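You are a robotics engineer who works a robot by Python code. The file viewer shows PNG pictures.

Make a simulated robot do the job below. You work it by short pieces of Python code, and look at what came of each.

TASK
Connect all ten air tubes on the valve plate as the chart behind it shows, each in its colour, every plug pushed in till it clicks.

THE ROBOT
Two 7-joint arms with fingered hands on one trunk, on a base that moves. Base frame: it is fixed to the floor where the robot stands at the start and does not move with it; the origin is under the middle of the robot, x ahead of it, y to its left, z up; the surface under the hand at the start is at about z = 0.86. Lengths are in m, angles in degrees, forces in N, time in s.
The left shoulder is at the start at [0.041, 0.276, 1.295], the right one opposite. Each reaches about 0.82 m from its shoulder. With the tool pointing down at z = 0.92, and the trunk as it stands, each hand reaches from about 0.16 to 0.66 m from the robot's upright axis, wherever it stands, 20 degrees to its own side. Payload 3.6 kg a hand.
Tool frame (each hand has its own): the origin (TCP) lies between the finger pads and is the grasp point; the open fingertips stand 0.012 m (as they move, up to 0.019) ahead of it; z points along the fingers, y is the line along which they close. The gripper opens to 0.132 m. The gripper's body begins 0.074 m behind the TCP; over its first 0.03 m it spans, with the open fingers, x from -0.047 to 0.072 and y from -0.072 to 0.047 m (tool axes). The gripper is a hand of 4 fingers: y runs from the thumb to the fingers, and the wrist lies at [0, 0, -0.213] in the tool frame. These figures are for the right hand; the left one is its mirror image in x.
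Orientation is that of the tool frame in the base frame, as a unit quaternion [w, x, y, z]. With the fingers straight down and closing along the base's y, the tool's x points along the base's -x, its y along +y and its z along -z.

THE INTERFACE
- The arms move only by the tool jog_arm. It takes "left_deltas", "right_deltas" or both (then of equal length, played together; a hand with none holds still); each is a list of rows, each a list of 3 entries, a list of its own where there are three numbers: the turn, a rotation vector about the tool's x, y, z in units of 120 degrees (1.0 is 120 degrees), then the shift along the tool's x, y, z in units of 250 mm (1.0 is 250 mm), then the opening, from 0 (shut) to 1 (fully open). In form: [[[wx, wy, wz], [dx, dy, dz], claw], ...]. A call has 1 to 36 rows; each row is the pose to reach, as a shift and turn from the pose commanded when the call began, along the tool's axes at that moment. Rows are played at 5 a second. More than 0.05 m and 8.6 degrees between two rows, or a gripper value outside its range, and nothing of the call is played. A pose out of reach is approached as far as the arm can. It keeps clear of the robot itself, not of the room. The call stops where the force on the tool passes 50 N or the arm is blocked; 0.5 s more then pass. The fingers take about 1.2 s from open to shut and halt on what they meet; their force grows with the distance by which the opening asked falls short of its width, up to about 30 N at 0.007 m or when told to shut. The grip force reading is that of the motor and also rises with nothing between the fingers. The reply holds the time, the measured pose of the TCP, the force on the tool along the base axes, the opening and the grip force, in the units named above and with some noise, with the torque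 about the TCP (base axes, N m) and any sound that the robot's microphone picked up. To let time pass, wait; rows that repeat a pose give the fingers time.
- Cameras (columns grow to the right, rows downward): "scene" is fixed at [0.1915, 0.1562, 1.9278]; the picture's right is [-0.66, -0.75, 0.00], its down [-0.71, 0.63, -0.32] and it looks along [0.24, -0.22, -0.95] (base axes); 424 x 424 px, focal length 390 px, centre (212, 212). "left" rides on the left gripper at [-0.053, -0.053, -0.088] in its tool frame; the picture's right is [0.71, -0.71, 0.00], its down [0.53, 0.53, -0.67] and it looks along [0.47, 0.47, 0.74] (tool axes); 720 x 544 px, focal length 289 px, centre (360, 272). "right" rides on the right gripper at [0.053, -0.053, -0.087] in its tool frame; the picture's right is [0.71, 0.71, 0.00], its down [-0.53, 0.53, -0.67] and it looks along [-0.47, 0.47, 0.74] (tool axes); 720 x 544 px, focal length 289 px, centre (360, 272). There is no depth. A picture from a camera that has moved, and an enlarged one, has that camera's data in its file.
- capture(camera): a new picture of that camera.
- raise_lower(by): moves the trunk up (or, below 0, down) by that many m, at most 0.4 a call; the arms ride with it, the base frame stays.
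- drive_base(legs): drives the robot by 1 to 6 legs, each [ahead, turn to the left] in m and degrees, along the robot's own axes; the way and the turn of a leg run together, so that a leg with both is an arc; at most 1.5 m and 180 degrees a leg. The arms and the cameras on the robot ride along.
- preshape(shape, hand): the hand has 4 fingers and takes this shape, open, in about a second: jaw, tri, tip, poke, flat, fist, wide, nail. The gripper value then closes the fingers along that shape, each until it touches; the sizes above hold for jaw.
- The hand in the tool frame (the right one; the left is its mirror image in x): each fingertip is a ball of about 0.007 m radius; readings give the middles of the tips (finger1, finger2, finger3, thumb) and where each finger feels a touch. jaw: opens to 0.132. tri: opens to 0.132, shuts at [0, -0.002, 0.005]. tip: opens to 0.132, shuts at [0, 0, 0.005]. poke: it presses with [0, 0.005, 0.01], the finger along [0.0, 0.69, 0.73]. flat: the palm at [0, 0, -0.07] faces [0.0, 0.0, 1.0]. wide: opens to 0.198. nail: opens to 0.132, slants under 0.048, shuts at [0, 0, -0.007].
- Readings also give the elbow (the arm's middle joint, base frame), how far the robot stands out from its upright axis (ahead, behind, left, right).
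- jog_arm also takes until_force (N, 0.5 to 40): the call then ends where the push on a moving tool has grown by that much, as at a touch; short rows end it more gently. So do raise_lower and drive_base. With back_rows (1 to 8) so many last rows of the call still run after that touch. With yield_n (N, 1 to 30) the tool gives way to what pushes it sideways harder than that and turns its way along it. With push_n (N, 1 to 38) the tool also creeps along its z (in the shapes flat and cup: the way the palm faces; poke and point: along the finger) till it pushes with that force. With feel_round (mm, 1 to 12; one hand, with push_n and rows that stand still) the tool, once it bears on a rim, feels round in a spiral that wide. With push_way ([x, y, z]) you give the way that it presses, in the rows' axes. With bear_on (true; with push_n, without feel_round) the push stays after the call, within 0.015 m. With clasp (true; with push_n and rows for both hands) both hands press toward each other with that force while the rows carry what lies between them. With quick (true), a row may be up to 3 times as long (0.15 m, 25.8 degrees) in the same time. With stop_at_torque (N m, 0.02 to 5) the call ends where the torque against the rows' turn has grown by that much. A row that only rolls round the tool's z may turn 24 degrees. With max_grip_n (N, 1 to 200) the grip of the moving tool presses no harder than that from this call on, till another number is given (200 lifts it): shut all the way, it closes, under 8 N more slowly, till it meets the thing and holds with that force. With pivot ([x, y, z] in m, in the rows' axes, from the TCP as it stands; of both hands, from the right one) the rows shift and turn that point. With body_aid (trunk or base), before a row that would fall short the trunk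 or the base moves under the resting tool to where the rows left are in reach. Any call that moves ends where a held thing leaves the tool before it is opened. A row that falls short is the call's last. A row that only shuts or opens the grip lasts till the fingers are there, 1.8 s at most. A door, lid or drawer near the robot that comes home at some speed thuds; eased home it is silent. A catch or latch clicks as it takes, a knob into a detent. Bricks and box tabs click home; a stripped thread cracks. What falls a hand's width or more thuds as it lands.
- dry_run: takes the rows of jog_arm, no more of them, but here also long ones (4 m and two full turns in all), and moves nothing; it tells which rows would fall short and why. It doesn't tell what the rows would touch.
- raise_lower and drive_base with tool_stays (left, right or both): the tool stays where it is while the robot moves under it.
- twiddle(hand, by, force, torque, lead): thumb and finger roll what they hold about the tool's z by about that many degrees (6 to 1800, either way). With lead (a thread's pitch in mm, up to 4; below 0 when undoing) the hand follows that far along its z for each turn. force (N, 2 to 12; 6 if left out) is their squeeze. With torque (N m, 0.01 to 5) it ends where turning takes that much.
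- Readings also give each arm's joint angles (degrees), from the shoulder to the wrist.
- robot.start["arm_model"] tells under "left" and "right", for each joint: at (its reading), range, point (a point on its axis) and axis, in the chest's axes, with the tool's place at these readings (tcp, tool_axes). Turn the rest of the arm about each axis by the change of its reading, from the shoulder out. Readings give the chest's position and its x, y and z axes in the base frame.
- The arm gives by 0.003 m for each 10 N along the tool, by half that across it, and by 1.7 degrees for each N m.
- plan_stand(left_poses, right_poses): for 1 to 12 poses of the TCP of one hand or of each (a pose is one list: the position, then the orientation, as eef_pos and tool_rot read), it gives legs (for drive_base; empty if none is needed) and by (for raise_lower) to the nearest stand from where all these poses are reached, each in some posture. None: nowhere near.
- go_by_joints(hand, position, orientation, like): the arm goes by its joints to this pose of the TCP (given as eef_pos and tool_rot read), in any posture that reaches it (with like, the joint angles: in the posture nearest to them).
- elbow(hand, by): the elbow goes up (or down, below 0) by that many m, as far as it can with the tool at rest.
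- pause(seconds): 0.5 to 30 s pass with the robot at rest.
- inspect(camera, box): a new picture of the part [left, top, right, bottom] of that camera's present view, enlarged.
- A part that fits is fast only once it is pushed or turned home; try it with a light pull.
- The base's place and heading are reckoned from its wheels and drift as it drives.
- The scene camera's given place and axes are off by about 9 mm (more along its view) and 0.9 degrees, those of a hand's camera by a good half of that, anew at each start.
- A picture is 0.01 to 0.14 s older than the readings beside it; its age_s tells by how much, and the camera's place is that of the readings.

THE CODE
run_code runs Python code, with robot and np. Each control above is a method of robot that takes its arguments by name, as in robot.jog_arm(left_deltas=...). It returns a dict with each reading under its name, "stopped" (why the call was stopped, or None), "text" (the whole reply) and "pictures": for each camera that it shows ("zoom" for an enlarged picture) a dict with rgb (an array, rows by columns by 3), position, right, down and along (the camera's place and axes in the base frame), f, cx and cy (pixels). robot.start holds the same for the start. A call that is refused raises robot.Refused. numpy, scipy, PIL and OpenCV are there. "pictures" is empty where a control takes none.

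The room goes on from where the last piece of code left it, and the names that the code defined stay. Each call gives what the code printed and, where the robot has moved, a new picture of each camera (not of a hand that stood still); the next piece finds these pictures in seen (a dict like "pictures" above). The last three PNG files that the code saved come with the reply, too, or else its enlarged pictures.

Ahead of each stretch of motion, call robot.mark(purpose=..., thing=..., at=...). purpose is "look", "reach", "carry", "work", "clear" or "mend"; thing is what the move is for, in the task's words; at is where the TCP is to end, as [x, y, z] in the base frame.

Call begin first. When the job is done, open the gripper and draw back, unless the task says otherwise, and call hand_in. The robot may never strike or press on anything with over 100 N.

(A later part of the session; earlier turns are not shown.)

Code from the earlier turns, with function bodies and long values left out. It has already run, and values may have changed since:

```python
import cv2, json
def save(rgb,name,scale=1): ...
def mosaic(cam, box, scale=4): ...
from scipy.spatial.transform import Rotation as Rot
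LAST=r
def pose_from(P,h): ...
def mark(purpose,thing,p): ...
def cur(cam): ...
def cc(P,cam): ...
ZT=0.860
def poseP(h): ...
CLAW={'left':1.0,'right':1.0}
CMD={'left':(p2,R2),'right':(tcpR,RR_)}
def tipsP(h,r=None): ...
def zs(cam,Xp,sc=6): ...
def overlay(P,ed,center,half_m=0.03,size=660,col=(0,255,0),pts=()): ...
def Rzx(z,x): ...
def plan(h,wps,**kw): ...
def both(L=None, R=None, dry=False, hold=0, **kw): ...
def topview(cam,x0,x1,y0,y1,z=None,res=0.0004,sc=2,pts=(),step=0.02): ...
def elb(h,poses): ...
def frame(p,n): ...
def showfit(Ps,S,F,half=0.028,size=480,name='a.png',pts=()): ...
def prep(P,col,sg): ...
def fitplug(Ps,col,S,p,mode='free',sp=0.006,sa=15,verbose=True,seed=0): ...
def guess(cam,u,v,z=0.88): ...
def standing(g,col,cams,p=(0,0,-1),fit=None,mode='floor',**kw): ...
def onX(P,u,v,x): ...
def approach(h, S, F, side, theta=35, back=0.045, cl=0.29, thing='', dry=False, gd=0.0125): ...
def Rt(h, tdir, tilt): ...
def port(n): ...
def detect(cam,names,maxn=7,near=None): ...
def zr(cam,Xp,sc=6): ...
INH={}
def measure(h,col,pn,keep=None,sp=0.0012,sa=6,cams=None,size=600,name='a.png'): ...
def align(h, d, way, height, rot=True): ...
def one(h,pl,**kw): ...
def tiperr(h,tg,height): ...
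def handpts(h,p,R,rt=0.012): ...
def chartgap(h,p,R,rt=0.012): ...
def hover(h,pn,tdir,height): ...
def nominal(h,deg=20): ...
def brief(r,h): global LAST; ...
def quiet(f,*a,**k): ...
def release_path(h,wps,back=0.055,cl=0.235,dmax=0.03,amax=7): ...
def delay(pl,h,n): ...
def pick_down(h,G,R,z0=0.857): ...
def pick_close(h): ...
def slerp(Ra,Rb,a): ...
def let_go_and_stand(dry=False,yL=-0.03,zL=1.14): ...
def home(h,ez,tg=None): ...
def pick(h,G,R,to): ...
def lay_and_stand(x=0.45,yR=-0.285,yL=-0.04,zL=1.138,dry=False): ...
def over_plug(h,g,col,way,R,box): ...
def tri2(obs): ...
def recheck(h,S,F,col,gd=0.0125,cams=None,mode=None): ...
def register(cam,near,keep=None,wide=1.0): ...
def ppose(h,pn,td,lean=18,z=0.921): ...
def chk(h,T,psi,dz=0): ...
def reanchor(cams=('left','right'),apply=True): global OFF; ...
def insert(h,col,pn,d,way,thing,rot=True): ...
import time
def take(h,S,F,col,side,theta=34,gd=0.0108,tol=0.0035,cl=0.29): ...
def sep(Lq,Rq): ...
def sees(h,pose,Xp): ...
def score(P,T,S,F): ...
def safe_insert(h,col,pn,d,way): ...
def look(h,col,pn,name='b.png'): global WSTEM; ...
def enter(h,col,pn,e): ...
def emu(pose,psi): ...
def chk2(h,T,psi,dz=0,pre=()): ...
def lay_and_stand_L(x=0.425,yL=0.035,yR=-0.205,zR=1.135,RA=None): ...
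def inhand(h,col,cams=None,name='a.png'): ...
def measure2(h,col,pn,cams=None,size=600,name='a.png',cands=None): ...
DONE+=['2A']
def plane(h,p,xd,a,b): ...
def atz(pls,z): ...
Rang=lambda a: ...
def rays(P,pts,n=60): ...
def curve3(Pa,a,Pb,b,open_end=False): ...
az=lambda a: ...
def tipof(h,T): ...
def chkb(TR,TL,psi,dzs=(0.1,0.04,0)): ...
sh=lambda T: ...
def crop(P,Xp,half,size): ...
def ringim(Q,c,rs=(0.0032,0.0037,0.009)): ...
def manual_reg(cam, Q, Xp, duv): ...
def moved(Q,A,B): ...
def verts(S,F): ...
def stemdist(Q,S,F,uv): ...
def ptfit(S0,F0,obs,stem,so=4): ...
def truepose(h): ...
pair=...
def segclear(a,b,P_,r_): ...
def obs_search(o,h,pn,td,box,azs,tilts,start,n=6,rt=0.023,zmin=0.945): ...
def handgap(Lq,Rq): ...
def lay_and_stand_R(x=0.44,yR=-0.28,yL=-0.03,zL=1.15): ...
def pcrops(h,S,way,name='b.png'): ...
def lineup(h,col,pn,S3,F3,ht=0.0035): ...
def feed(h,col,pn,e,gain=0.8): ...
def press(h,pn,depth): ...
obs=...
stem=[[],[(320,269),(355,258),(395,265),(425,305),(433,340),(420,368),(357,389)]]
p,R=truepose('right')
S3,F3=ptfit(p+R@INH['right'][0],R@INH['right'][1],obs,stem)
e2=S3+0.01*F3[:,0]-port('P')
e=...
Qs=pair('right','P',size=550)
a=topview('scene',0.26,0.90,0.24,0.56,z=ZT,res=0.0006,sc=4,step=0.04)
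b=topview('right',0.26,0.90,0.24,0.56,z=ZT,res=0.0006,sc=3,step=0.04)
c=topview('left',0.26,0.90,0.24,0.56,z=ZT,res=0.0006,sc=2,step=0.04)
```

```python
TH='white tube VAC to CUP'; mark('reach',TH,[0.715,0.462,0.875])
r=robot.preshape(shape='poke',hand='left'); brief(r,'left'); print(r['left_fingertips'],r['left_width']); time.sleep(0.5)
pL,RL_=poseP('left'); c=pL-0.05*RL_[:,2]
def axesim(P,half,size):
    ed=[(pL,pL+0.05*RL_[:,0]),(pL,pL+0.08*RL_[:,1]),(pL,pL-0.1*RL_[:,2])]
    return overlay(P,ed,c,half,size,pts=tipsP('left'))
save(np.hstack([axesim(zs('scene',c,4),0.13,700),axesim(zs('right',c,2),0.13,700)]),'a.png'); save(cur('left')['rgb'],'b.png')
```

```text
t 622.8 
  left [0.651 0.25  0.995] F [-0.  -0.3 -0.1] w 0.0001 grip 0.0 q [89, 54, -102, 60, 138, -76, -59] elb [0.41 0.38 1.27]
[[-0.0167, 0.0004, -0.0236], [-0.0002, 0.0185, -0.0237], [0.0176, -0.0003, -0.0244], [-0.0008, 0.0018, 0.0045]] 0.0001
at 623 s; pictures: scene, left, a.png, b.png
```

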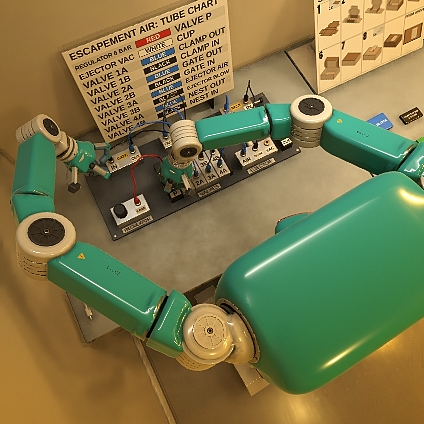

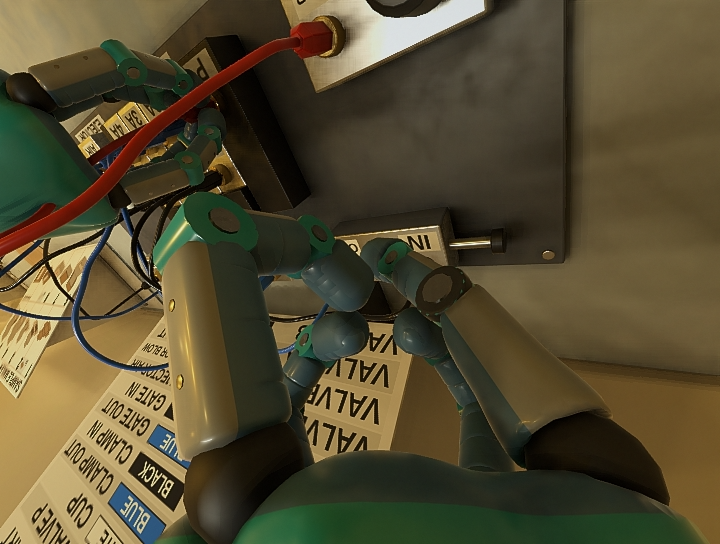

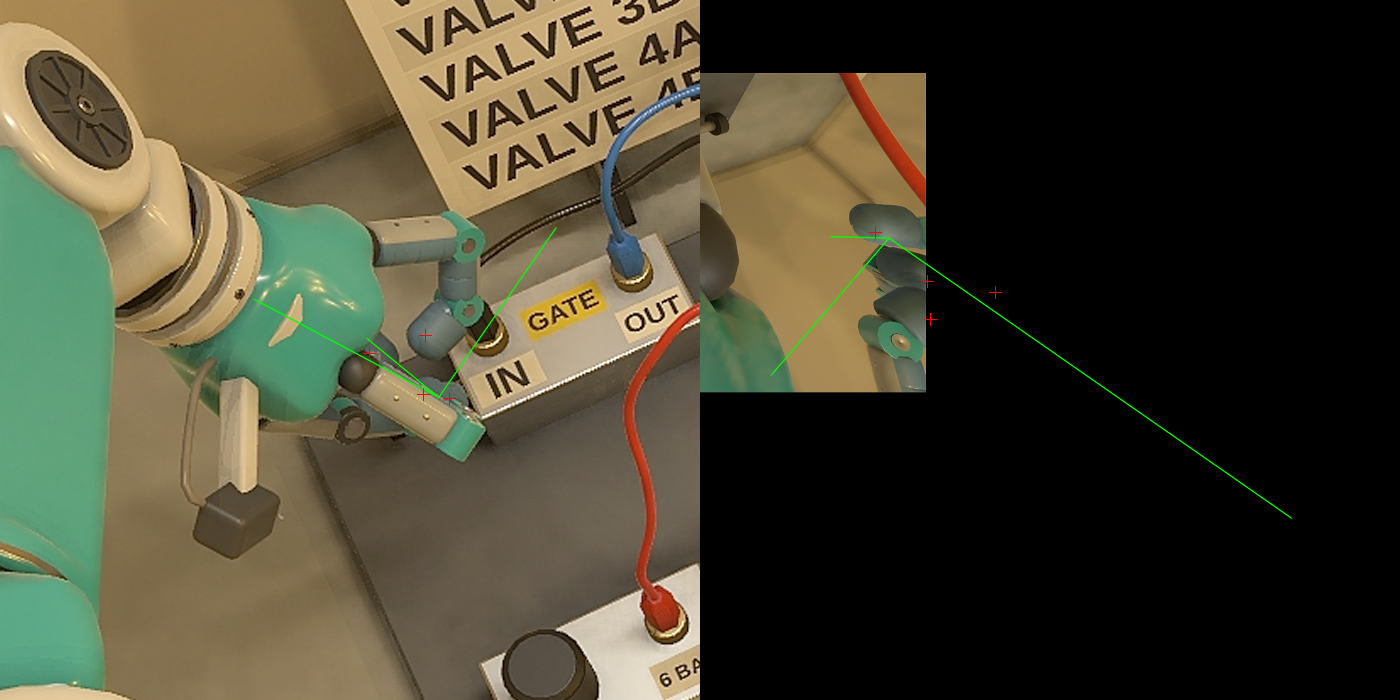

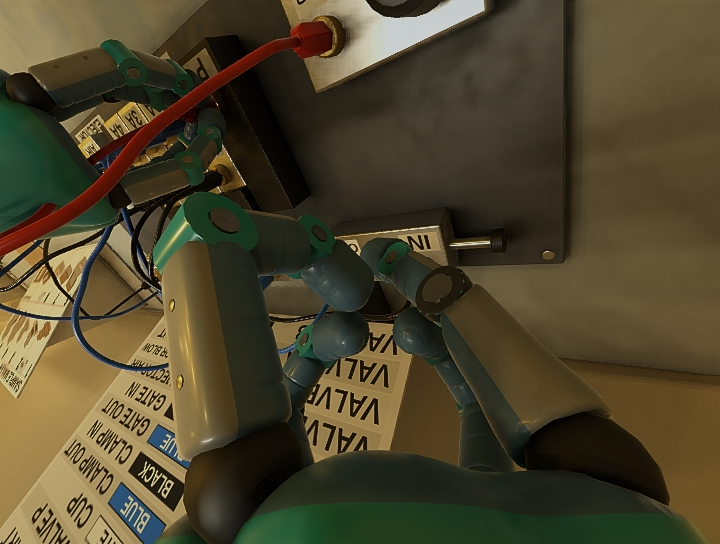

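```python
Pl=cc(cur('left'),'left'); p0,R0=pose_from(cur('left'),'left')
def ontool(u,v,k,val):
    d=Pl['along']+Pl['right']*(u-Pl['cx'])/Pl['f']+Pl['down']*(v-Pl['cy'])/Pl['f']; o=R0.T@(Pl['position']-p0); d=R0.T@d; return (o+d*(val-o[k])/d[k]).round(4)
print('thumb knuckle',ontool(443,291,0,-0.008),'distal',ontool(393,254,0,-0.007))
print('f1 knuckle',ontool(224,221,1,-0.008),'distal',ontool(321,235,1,-0.007))
Ps_=cc(cur('scene'),'scene')
Zc=zs('scene',pL+RL_@np.array([-0.065,-0.065,-0.10]),6)
box=[(pL+RL_@np.array(a),pL+RL_@np.array(b)) for a,b in (((-0.053,-0.053,-0.088),(-0.075,-0.075,-0.117)),)]
save(overlay(Zc,box,pL+RL_@np.array([-0.062,-0.062,-0.10]),0.05,600,pts=[pL+RL_@np.array([-0.058,-0.058,-0.097]),pL+RL_@np.array([-0.0707,-0.0707,-0.117])]),'a.png')
```

```text
thumb knuckle [-0.008  -0.0251 -0.0365] distal [-0.007  -0.0112 -0.0085]
f1 knuckle [-0.056  -0.008  -0.0392] distal [-0.0339 -0.007  -0.0203]
at 623 s; pictures: a.png
```

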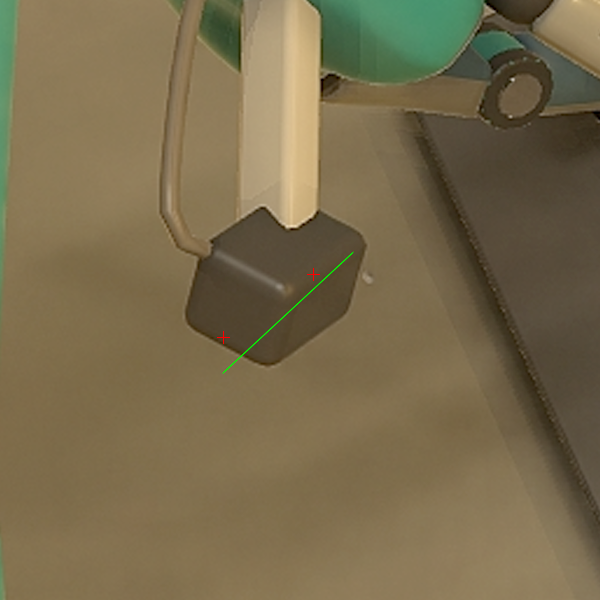

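```python
TIPK=np.array([-0.0008,0.0018,0.0045])
def pokepts(p,R):
    out=[(TIPK,0.0075),([0,-0.0112,-0.0085],0.008),([0,-0.025,-0.0365],0.0095),([0,-0.037,-0.075],0.010)]
    for u in ([1,0],[-1,0],[0,1]):
        u=np.array(u+[0.]); out+=[(u*0.018+[0,0,-0.024],0.0075),(u*0.034+[0,0,-0.020],0.008),(u*0.057+[0,0,-0.039],0.0105),(u*0.037+[0,0,-0.075],0.01)]
    P_,r_=handpts('left',p,R); return np.vstack([[p+R@np.array(a) for a,b in out],P_[16:]]),np.r_[[b for a,b in out],r_[16:]]
def Rpoke(th,ph,yaw): return Rot.from_euler('xy',[th,-ph],degrees=True).as_matrix()@Rang(yaw)
tipP=np.array([0.697,0.463,0.8678]); res=[]
for th in (18,22,25,28,31):
  for ph in (0,5,10,15):
    for yaw in (0,10,20,30,40):
        R=Rpoke(th,ph,yaw); p=tipP-R@TIPK; P_,r_=pokepts(p,R)
        wall=0.485-(P_[:,1]+r_); tab=(P_[:,2]-r_)[1:]-0.860; tab=tab[1:]
        pl=(np.linalg.norm(P_[4:,None]-np.array([[x,0.452,0.866] for x in (0.712,0.72,0.73)])[None],axis=2)-r_[4:,None]-0.007).min()
        res.append((min(wall.min(),tab.min()*0.8,pl*2),th,ph,yaw,wall.min(),wall.argmin(),tab.min(),pl,R[:,2]))
res.sort(key=lambda a:-a[0])
for r_ in res[:14]: print(np.round(r_[:8],4),r_[8].round(2))
```

```text
[ 0.0074 28.     10.     20.      0.0091  1.      0.0093  0.0141] [ 0.15  0.47 -0.87]
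[ 0.0068 25.      0.     20.      0.0068  2.      0.0093  0.0128] [ 0.    0.42 -0.91]
[ 0.0068 25.      5.     20.      0.0068  2.      0.0103  0.0137] [ 0.08  0.42 -0.9 ]
[ 0.0068 25.     10.     20.      0.0068  2.      0.0112  0.0147] [ 0.16  0.42 -0.89]
[ 0.0068 25.     15.     20.      0.0068  2.      0.0091  0.0156] [ 0.23  0.42 -0.88]
[ 0.0067 28.      5.     20.      0.0091  1.      0.0084  0.0132] [ 0.08  0.47 -0.88]
[ 0.0065 31.      5.     30.      0.0078  6.      0.0081  0.0118] [ 0.07  0.52 -0.85]
[ 0.0065 28.     15.     20.      0.0091  1.      0.0081  0.015 ] [ 0.23  0.47 -0.85]
[ 0.0064 28.     15.     10.      0.0083  2.      0.008   0.0159] [ 0.23  0.47 -0.85]
[ 0.0062 31.     10.     30.      0.0078  6.      0.0077  0.0127] [ 0.15  0.52 -0.84]
[ 0.0061 28.     10.     10.      0.0083  2.      0.0076  0.0151] [ 0.15  0.47 -0.87]
[ 0.0059 28.      0.     20.      0.0091  1.      0.0074  0.0123] [ 0.    0.47 -0.88]
[ 0.0059 31.     10.     20.      0.01    1.      0.0073  0.0135] [ 0.15  0.52 -0.84]
[ 0.0057 28.      5.     10.      0.0083  2.      0.0071  0.0142] [ 0.08  0.47 -0.88]
at 623 s; pictures: none, as the robot has not moved
```

```python
RK=Rpoke(28,10,20); atK=lambda x,y,z,R=None:(np.array([x,y,z])-(RK if R is None else R)@TIPK,(RK if R is None else R))
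CMD['left']=poseP('left'); CLAW['left']=0; pL,RL_=CMD['left']
Lq=plan('left',[(np.array([0.672,0.345,0.975]),slerp(RL_,RK,0.55),0),(*atK(0.697,0.452,0.905),0)],dmax=0.02,amax=5.5)
o=elb('left',Lq[0]+[atK(0.697,0.463,0.868),atK(0.695,0.42,0.868),atK(0.69,0.375,0.868)]); print([round(a[1][1],3) for a in o])
print([ (np.round(0.485-(pokepts(*T)[0][:,1]+pokepts(*T)[1]).max(),3)) for T in Lq[0]])
pr_,Rr_=poseP('right')
Rq=release_path('right',[(np.array([0.50,0.07,1.02]),Rr_,0.25),(np.array([0.45,-0.08,1.01]),Rt('right',[0,1],20),0.28),(np.array([0.44,-0.236,0.981]),Rt('right',[0,1],22),0.28)],back=0.06,dmax=0.03,amax=6)
elb('right',Rq[0]); rr=both(L=Lq,R=Rq,dry=True)
```

```text
left elbow min [0.406 0.327 1.224] max [0.441 0.383 1.297] q end [  90.   40. -130.   64.   91.  -54.  -23.] q6 range -75.0 -50.0 q2min 40.0
[np.float64(0.383), np.float64(0.383), np.float64(0.383), np.float64(0.383), np.float64(0.381), np.float64(0.38), np.float64(0.379), np.float64(0.377), np.float64(0.375), np.float64(0.373), np.float64(0.37), np.float64(0.367), np.float64(0.364), np.float64(0.363), np.float64(0.359), np.float64(0.344), np.float64(0.327)]
[np.float64(0.09), np.float64(0.09), np.float64(0.091), np.float64(0.092), np.float64(0.094), np.float64(0.096), np.float64(0.088), np.float64(0.078), np.float64(0.068), np.float64(0.058), np.float64(0.045), np.float64(0.032), np.float64(0.024), np.float64(0.02)]
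right elbow min [ 0.368 -0.596  1.15 ] max [ 0.495 -0.226  1.191] q end [ 52.  71. -56. 140.  84. -69.  36.] q6 range -83.0 -69.0 q2min -0.0
20 rows; every row is in reach
left fingertips at the last pose, as now bent (base frame): [[0.77, 0.238, 0.924], [0.789, 0.223, 0.923], [0.802, 0.24, 0.935], [0.794, 0.249, 0.904]]
right fingertips at the last pose, as now bent (base frame): [[0.357, -0.337, 0.981], [0.371, -0.341, 0.982], [0.367, -0.354, 0.976], [0.353, -0.35, 0.975]]
at 623 s; pictures: scene
```

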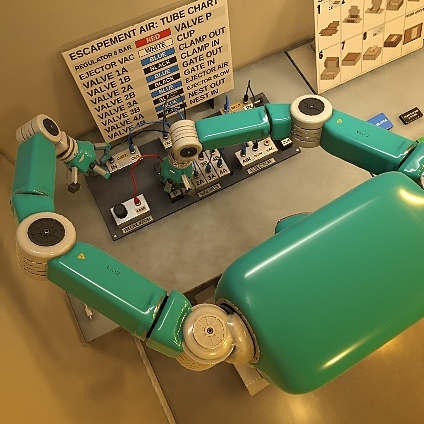

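```python
Rq=release_path('right',[(np.array([0.50,0.07,1.02]),Rr_,0.25),(np.array([0.455,-0.08,1.01]),Rt('right',[0,1],20),0.28),(np.array([0.455,-0.225,0.985]),Rt('right',[0,1],22),0.28)],back=0.06,dmax=0.03,amax=6)
rr=both(L=Lq,R=Rq,dry=True)
if 'every row' in rr['text']:
    mark('reach',TH,atK(0.697,0.463,0.868)[0]); r=both(L=Lq,R=Rq); time.sleep(0.5); CMD['right']=poseP('right')
    WSTEM=0; g=np.array([0.72,0.452,0.866]); Ps=[zs('left',g,4)]
    S,F=fitplug(Ps,'white',g+[0.011,0,0],np.array([1,0.1,0]),'flat',sp=0.004,sa=10); showfit(Ps,S,F)
    save(topview('left',0.60,0.80,0.34,0.52,z=0.866,res=0.00025,pts=[tipsP('left')[3]]),'b.png'); print(tipsP('left'))
```

```text
20 rows; every row is in reach
left fingertips at the last pose, as now bent (base frame): [[0.77, 0.238, 0.924], [0.789, 0.223, 0.923], [0.802, 0.24, 0.935], [0.794, 0.249, 0.904]]
right fingertips at the last pose, as now bent (base frame): [[0.374, -0.331, 0.985], [0.389, -0.334, 0.986], [0.384, -0.347, 0.98], [0.37, -0.343, 0.979]]
t 627.3  heard: pop
  left [0.695 0.453 0.907] F [-0.3  1.   0.1] w 0.0001 grip 0.0 q [89, 49, -124, 60, 91, -55, -36] elb [0.42 0.37 1.25]
  right [ 0.459 -0.225  0.986] F [ 0.3  0.5 -0.4] w 0.0375 grip 0.1 q [55, 68, -56, 136, 84, -70, 35] elb [ 0.38 -0.59  1.18]
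  left err mm [-2.6  1.4 -2.8] deg [-0.02  0.32 -0.04]
  right err mm [3.9 0.5 0.2] deg [ 0.06 -0.42  0.32]
score 10 shoulder [0.7334 0.4614 0.866 ] way [0.9765 0.2154 0.    ] tip [0.7431 0.4636 0.866 ]
[[0.6725 0.4341 0.9244]
 [0.6979 0.4248 0.9233]
 [0.7067 0.446  0.9361]
 [0.6935 0.4552 0.9028]]
at 627 s; pictures: scene, right, left, a.png, b.png
```

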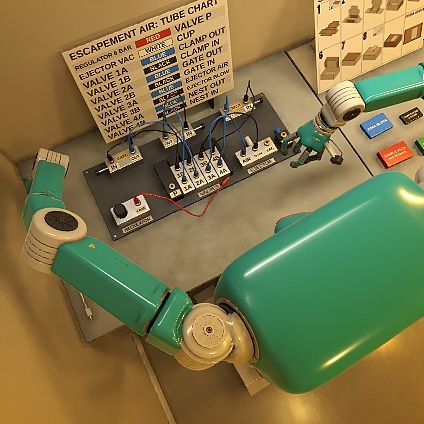

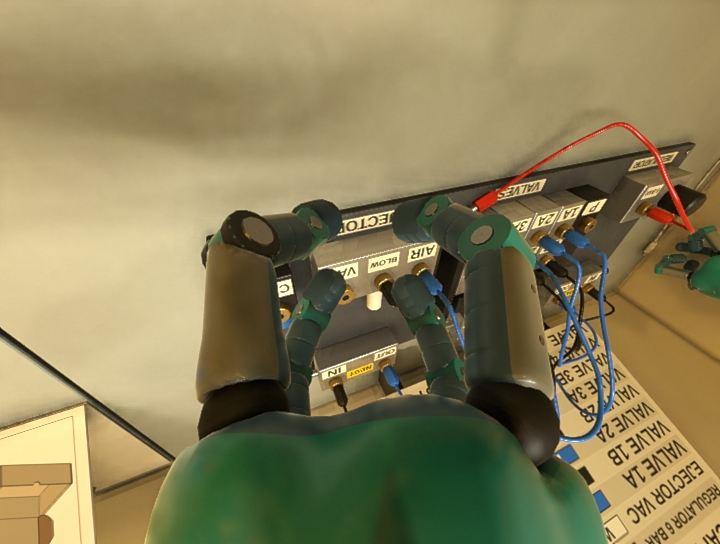

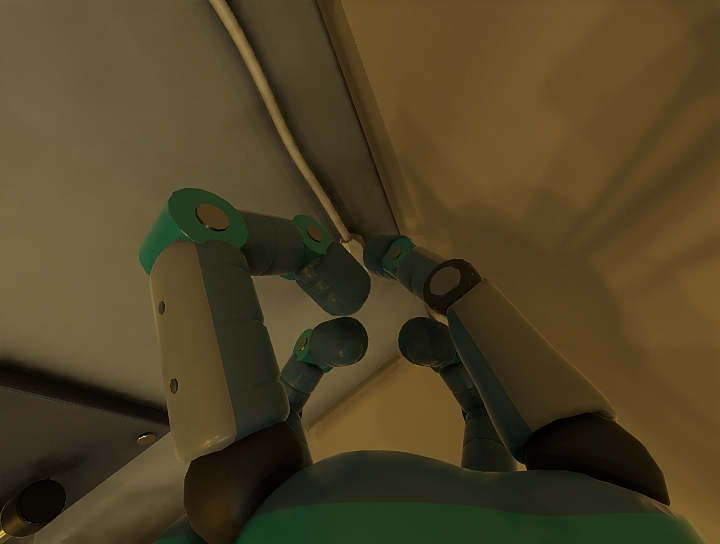

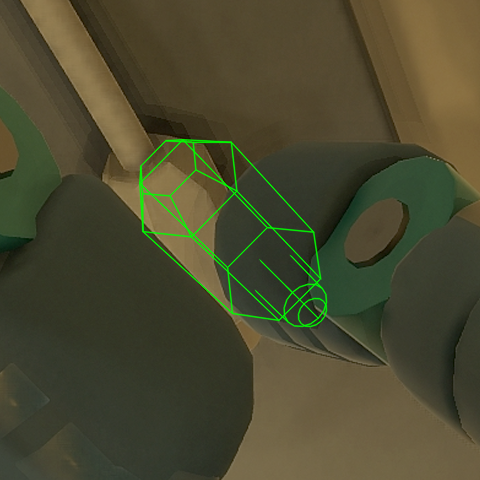

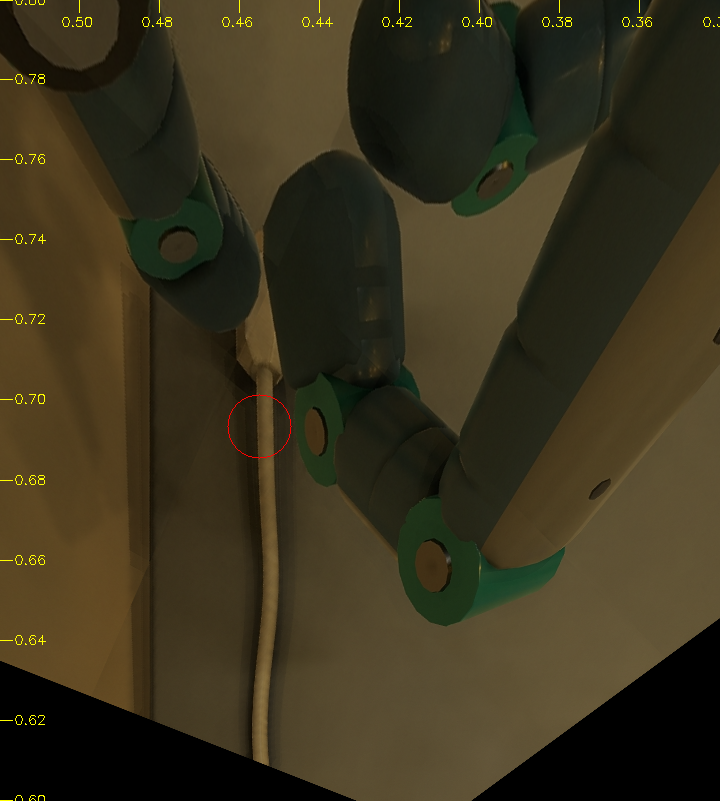

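```python
DONE.remove('P')
M=mosaic('scene',[100,90,300,250],6); save(M['rgb'],'a.png')
M2=mosaic('right',[440,100,720,310],4); save(M2['rgb'],'b.png')
print(LAST['text'][-400:])
```

```text
ts allow a turn about the tool's z of: [130.0, -210.0]
right joints allow a turn about the tool's z of: [140.0, -200.0]
trunk travel left (down, up): [-0.489, 0.186]
robot x, y, heading: [0.1007, -0.1043, -11.9]
stands out: [0.662, 0.257, 0.504, 0.594]
chest position: [0.1077, -0.1031, 1.2141]
chest axes: [[0.9784, -0.2065, -0.0125], [0.2065, 0.9784, -0.0001], [0.0123, -0.0025, 0.9999]]
heard: pop
at 627 s; pictures: a.png, b.png
```

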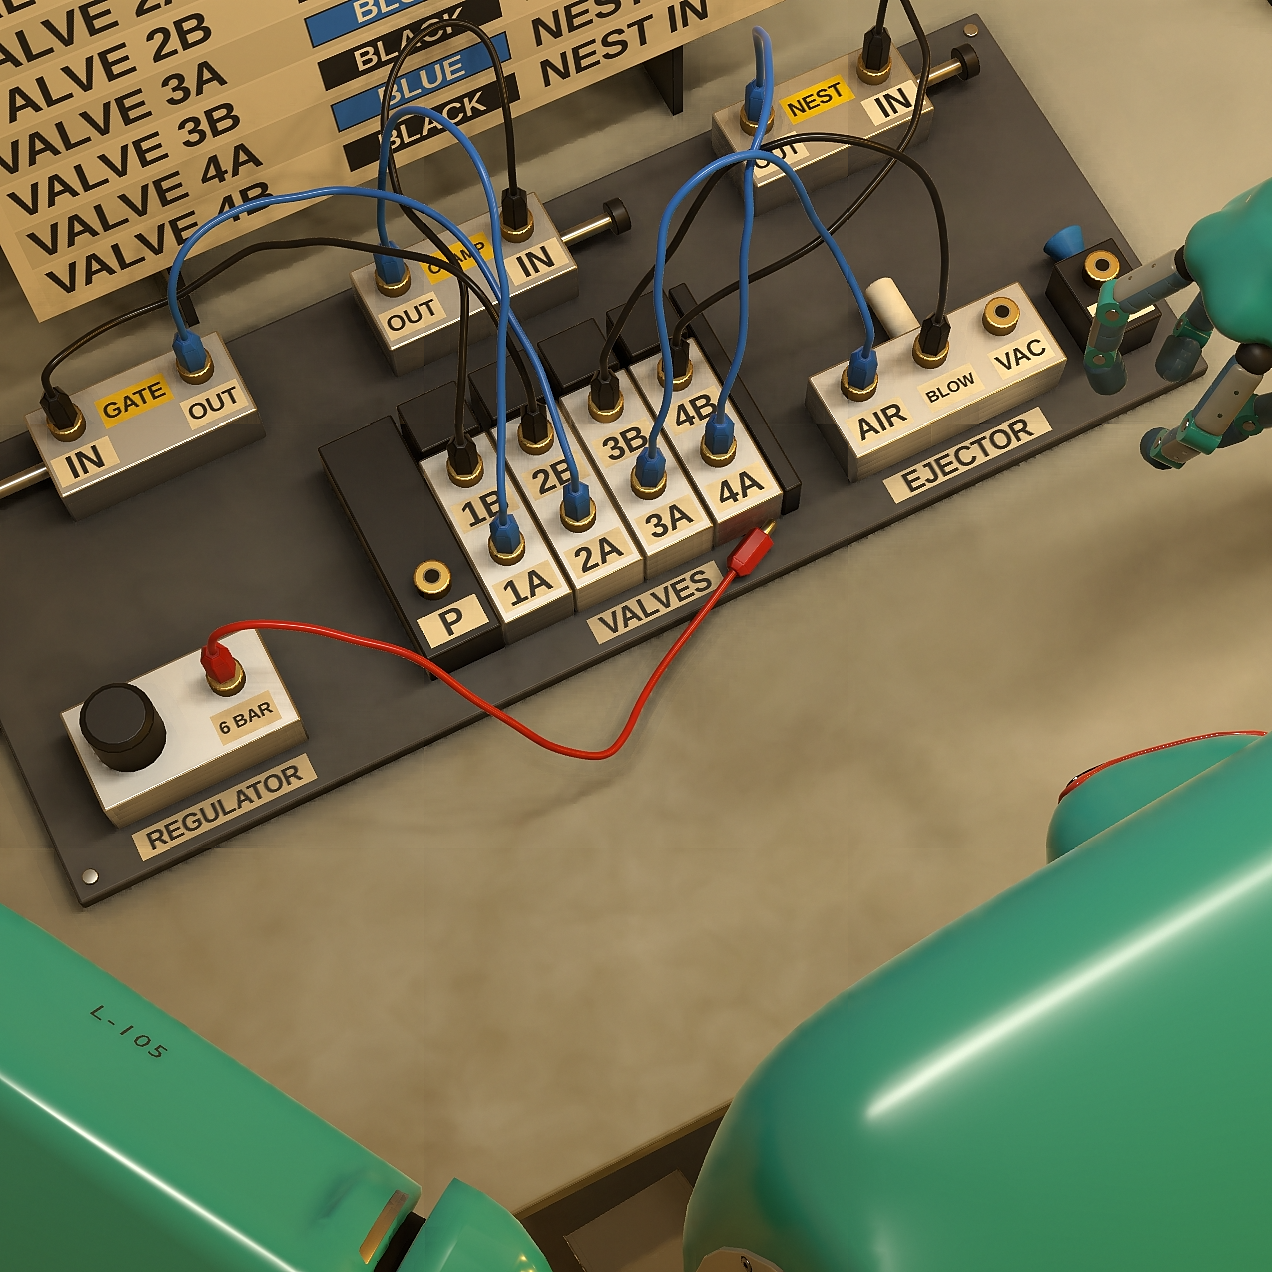

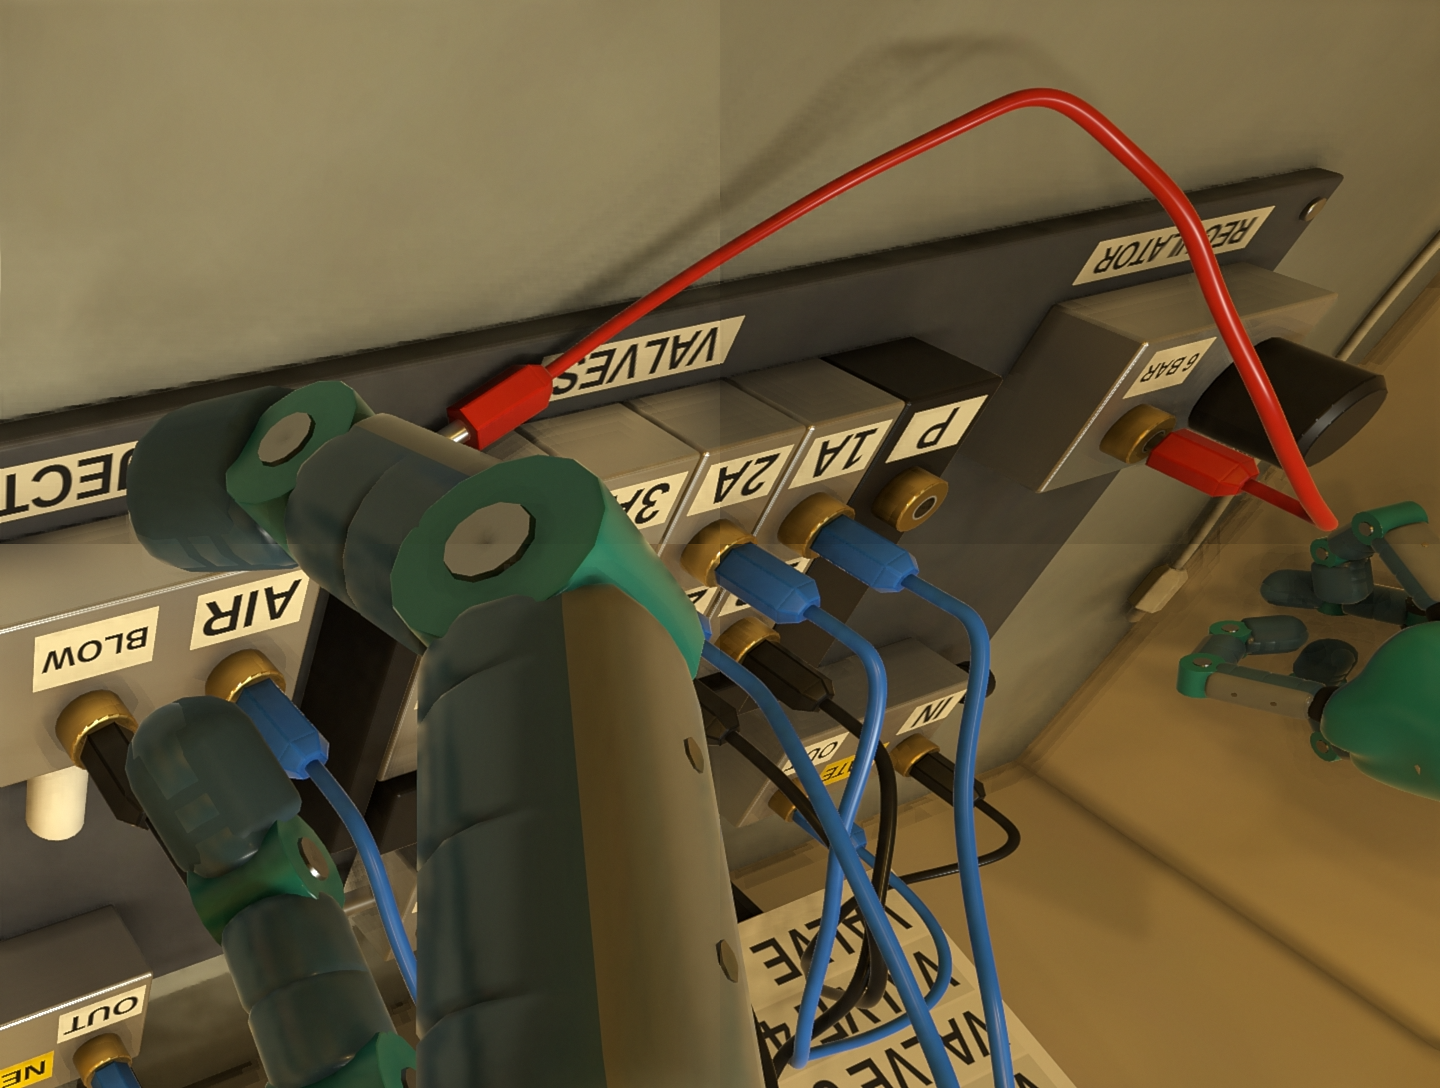

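```python
def seatview(cam,names,half=0.022,size=400,name='a.png',perrow=4):
    ims=[]
    for n in names:
        c=port(n)+[0,0,0.008]; Q=crop(zs(cam,c,6),c,half,size); im=Q['rgb'].copy(); cv2.putText(im,n,(6,24),0,0.8,(0,255,0),2); ims.append(im)
    while len(ims)%perrow: ims.append(np.zeros_like(ims[0]))
    save(np.vstack([np.hstack(ims[i:i+perrow]) for i in range(0,len(ims),perrow)]),name)
seatview('right',['REG','1A','2A','AIR'],size=450); seatview('scene',['REG','1A','2A','AIR'],size=450,name='b.png')
Ps=[zs(c,port('REG')+[0,0,0.012],6) for c in ('right','scene')]
S,F=fitplug(Ps,'red',port('REG')+[0,0,0.003],np.array([0,0,-1.]),'free',sp=0.002,sa=6); print((S-port('REG'))*1000); showfit(Ps,S,F,name='c.png')
```

```text
score 203 shoulder [0.5632 0.2082 0.9117] way [-0.0073 -0.0083 -0.9999] tip [0.5631 0.2081 0.9017]
[ 0.2193 -0.1325  2.5133]
at 627 s; pictures: a.png, b.png, c.png
```

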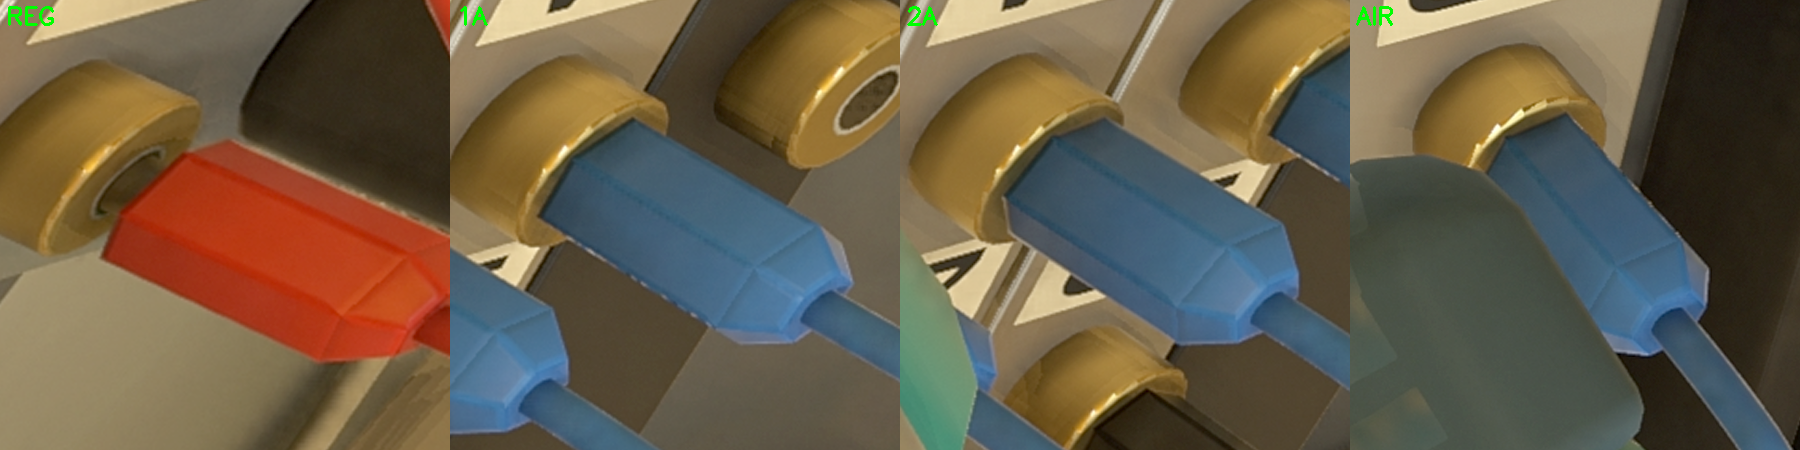

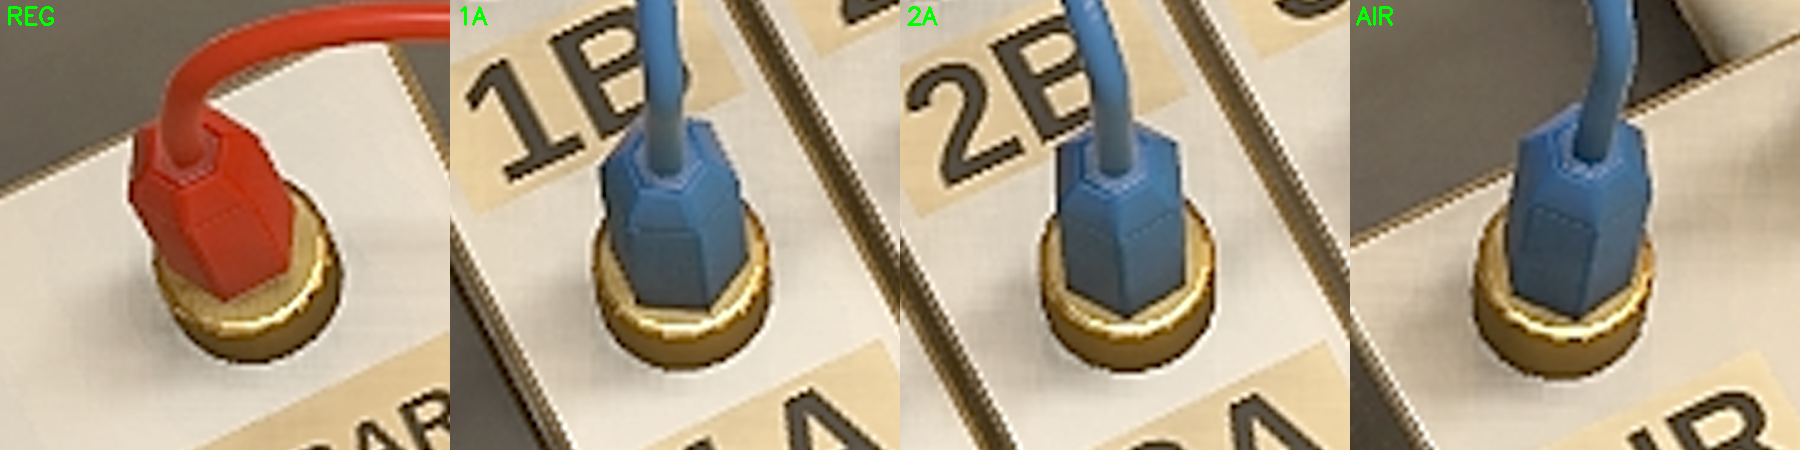

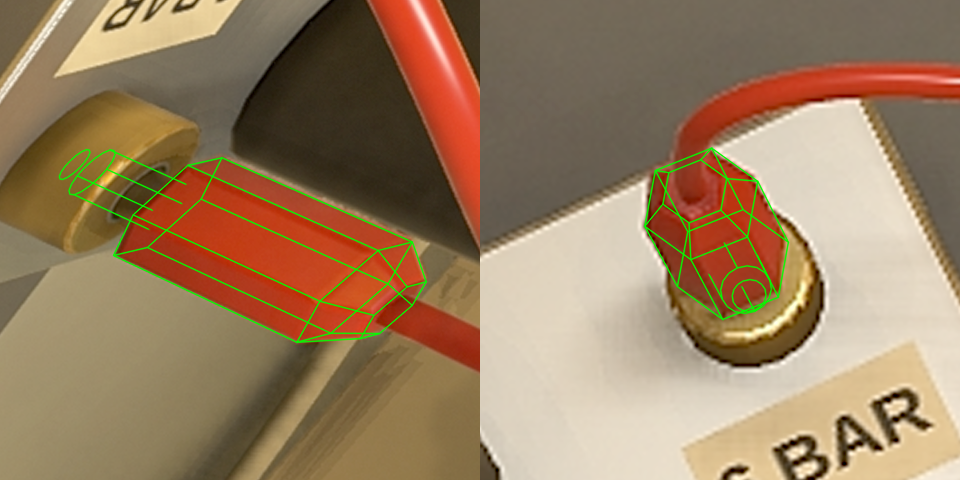

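```python
DONE.remove('REG')
CMD['left']=poseP('left'); t0=tipsP('left')[3]; TIPK=(t0-CMD['left'][0])@CMD['left'][1]; print(TIPK)
Lq=plan('left',[(*atK(0.695,0.464,0.888),0),(*atK(0.695,0.465,0.8682),0)],dmax=0.005,amax=3)
print([(np.round(0.484-(pokepts(*T)[0][:,1]+pokepts(*T)[1]).max(),4)) for T in Lq[0]][-3:])
mark('reach',TH,Lq[0][-1][0]); r=both(L=Lq,until_force=3); print(tipsP('left')[3],r.get('left_touch'))
time.sleep(0.3); Z=zs('left',tipsP('left')[3],3); save(Z['rgb'],'a.png')
```

```text
[-0.0009 -0.0003  0.0047]
[np.float64(0.0079), np.float64(0.0079), np.float64(0.0079)]
t 629.8 
  left [0.699 0.463 0.873] F [-0.5  0.4 -0.5] w 0.0001 grip 0.1 q [83, 46, -122, 53, 91, -53, -39] elb [0.42 0.36 1.22]
  left err mm [ 2.8 -0.2  1.2] deg [0.03 0.23 0.07]
[0.6978 0.4648 0.8694] None
at 630 s; pictures: scene, left, a.png
```

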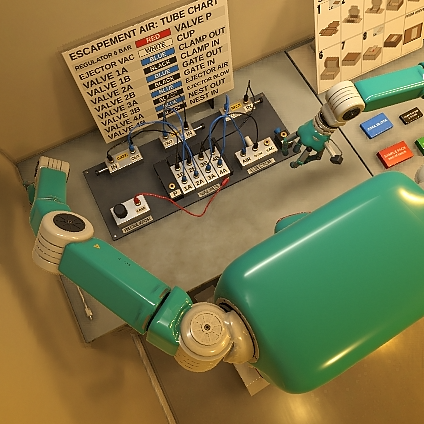

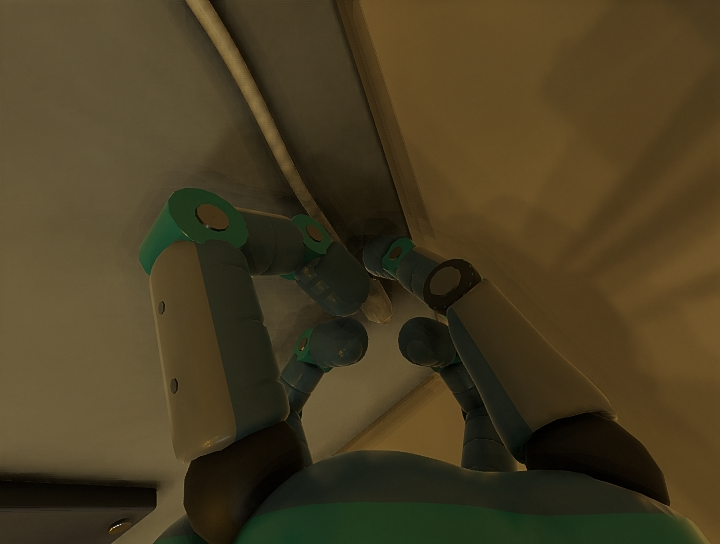

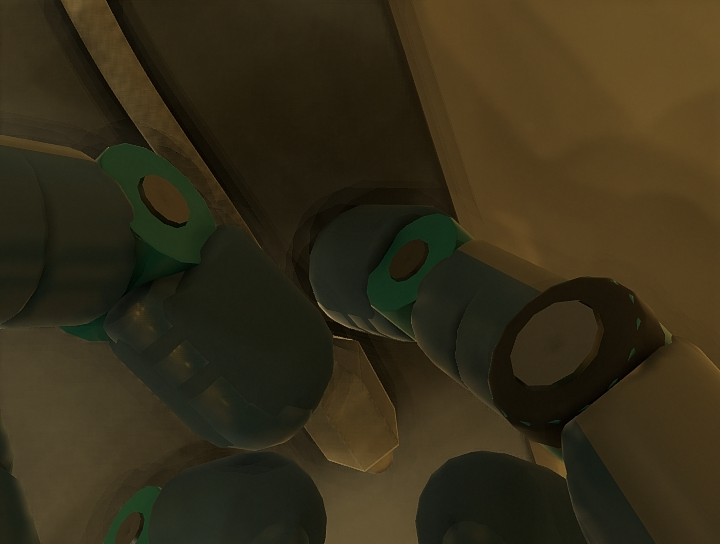

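```python
R1_,R2_=Rpoke(24,10,18),Rpoke(13,10,12)
Lq=plan('left',[(*atK(0.697,0.453,0.8668),0),(*atK(0.697,0.43,0.8668,R1_),0),(*atK(0.693,0.387,0.8668,R2_),0)],dmax=0.008,amax=3)
elb('left',Lq[0]); print(min((pokepts(*T)[0][2:,2]-pokepts(*T)[1][2:]).min() for T in Lq[0]))
mark('work',TH,Lq[0][-1][0]); r=both(L=Lq,until_force=5); print(tipsP('left')[3],r.get('left_touch'))
if not r['stopped']:
    p,R=CMD['left']; mark('clear',TH,p+[-0.01,0,0.05])
    r=both(L=plan('left',[(p+[-0.001,0.005,0.012],R,0),(p+[-0.012,-0.005,0.055],R,0)],dmax=0.015))
    time.sleep(0.4); save(topview('left',0.56,0.80,0.30,0.52,z=0.866,res=0.0003),'b.png')
```

```text
left elbow min [0.416 0.361 1.219] max [0.425 0.377 1.231] q end [  84.   49. -116.   62.   98.  -50.  -49.] q6 range -53.0 -50.0 q2min 45.0
0.8677240682611972
t 633.5 
  left [0.695 0.384 0.874] F [0.4 0.9 1.8] w 0.0001 grip 0.0 q [84, 50, -114, 62, 96, -51, -49] elb [0.42 0.38 1.23]
  left err mm [ 0.6 -1.1  1.2] deg [ 0.23  0.14 -0.06]
[0.6936 0.3859 0.868 ] [None, None, None, [-0.0037, -0.0001, 0.0129]]
t 635.1 
  left [0.685 0.381 0.927] F [ 0.9 -0.  -0.1] w 0.0001 grip 0.0 q [90, 56, -114, 72, 96, -55, -46] elb [0.4  0.39 1.27]
  left err mm [2.8 0.9 1.4] deg [0.34 0.04 0.04]
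at 635 s; pictures: scene, left, b.png
```

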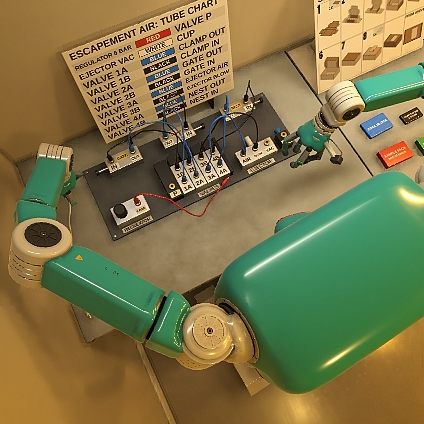

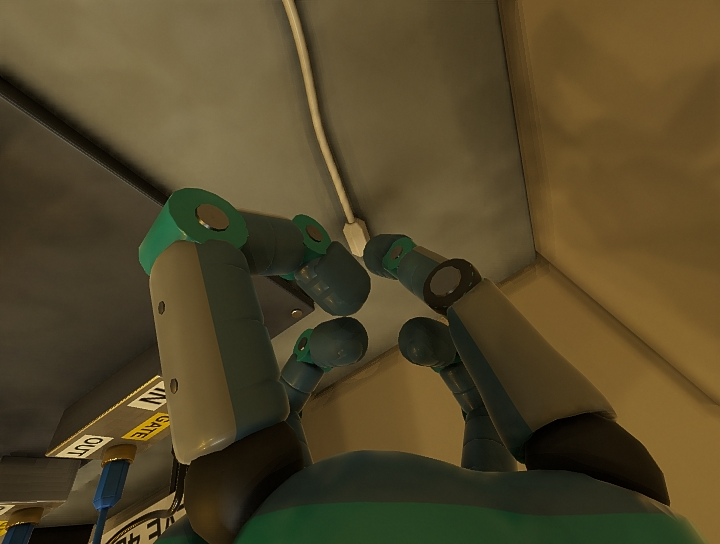

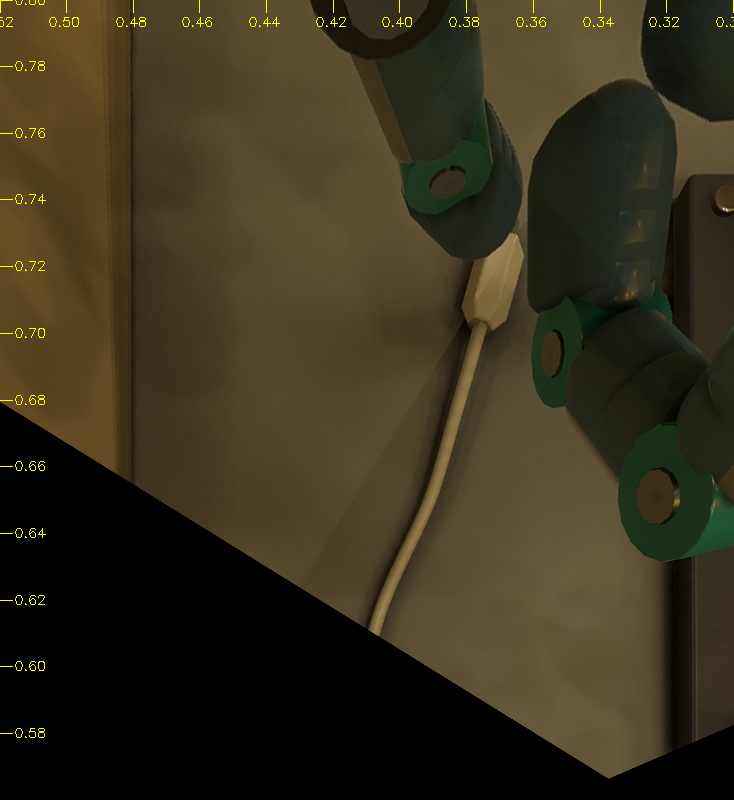

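```python
TH='red tube REGULATOR to P'; mark('mend',TH,port('REG')+[0,0,0.018])
Ms=cc(mosaic('scene',[100,170,240,220],6),'scene')
r=robot.preshape(shape='jaw',hand='left'); brief(r,'left'); CLAW['left']=1; CMD['left']=poseP('left')
Pm=cc(M,'scene'); Pr2=cc(M2,'right')
TBr=curve3(Pm,[(214,648),(218,632),(250,625),(320,632),(410,655),(480,705),(550,745),(600,755),(630,725),(680,645),(735,575)],Pr2,[(1250,487),(1300,515),(1328,527),(1300,480),(1255,380),(1205,260),(1170,190),(1100,120),(1045,95),(980,115),(850,185),(720,260),(620,325),(548,375)])
print(TBr[::3].round(3))
```

```text
t 636.0 
  left [0.685 0.381 0.927] F [ 0.5 -0.4  0.2] w 0.1304 grip 0.1 q [90, 56, -114, 72, 96, -55, -46] elb [0.4  0.39 1.27]
[[ 0.56   0.207  0.946  0.004]
 [ 0.556  0.188  0.961  0.   ]
 [ 0.544  0.169  0.96   0.   ]
 [ 0.532  0.151  0.957  0.   ]
 [ 0.518  0.134  0.952  0.001]
 [ 0.502  0.122  0.942  0.   ]
 [ 0.485  0.11   0.93   0.001]
 [ 0.469  0.096  0.92   0.   ]
 [ 0.456  0.079  0.906  0.   ]
 [ 0.457  0.057  0.89   0.   ]
 [ 0.47   0.034  0.885  0.   ]
 [ 0.486  0.012  0.878  0.   ]
 [ 0.498 -0.011  0.877  0.   ]
 [ 0.509 -0.034  0.879  0.001]]
at 636 s; pictures: scene, left, 4463_zoom.png, 4464_zoom.png
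```

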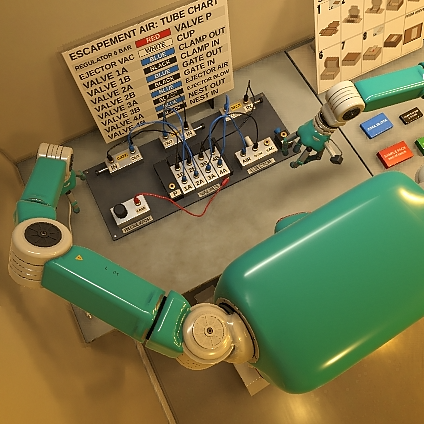

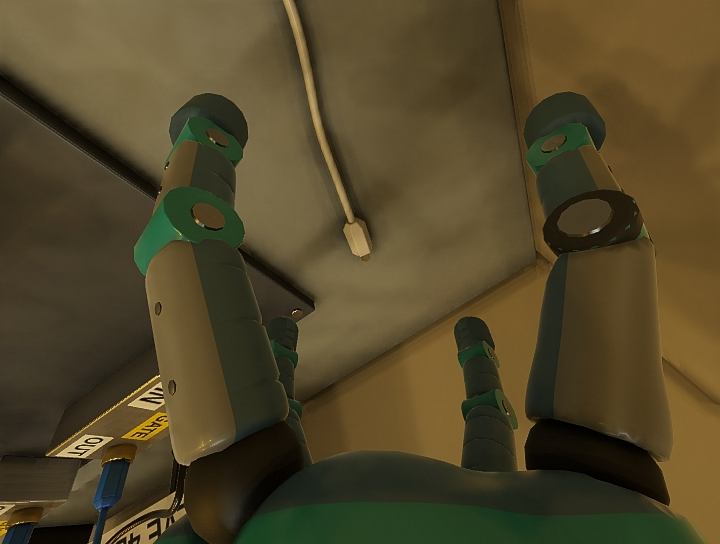

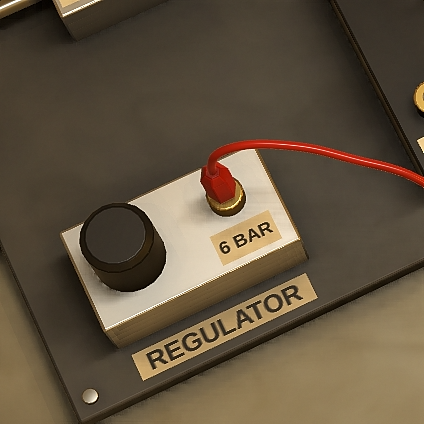

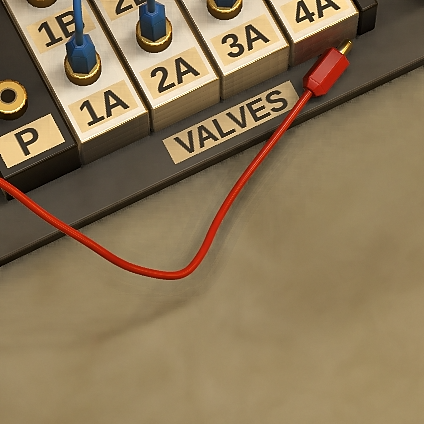

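```python
Sreg=port('REG')+[0,0,0.003]; Rg=Rt('left',az(-96),5); pg=Sreg+[0,0,0.012]-0.005*Rg[:,2]; pL,RL_=CMD['left']
Lq=plan('left',[(np.array([0.655,0.335,0.985]),slerp(RL_,Rg,0.4),0.5),(np.array([0.58,0.235,1.0]),Rg,0.25),(pg-0.052*Rg[:,2],Rg,0.25)],dmax=0.024,amax=5)
o=elb('left',Lq[0]+[(pg,Rg)]); rr=both(L=Lq,dry=True)
if 'every row' in rr['text'] and max(a[1][1] for a in o)<0.41:
    mark('mend',TH,pg); r=both(L=Lq); time.sleep(0.4)
    WSTEM=0; S,F=recheck('left',Sreg,frame(np.array([0,0,-1.]),[1.,0,0]),'red',gd=0.012,mode='free')
```

```text
left elbow min [0.371 0.395 1.277] max [0.4   0.411 1.33 ] q end [  96.   58. -113.  102.  105.  -52.   -2.] q6 range -64.0 -52.0 q2min 56.0
12 rows; every row is in reach
left fingertips at the last pose, as now bent (base frame): [[0.536, 0.025, 0.979], [0.626, -0.01, 0.98], [0.663, 0.08, 0.971], [0.572, 0.116, 0.97]]
at 636 s; pictures: scene
```

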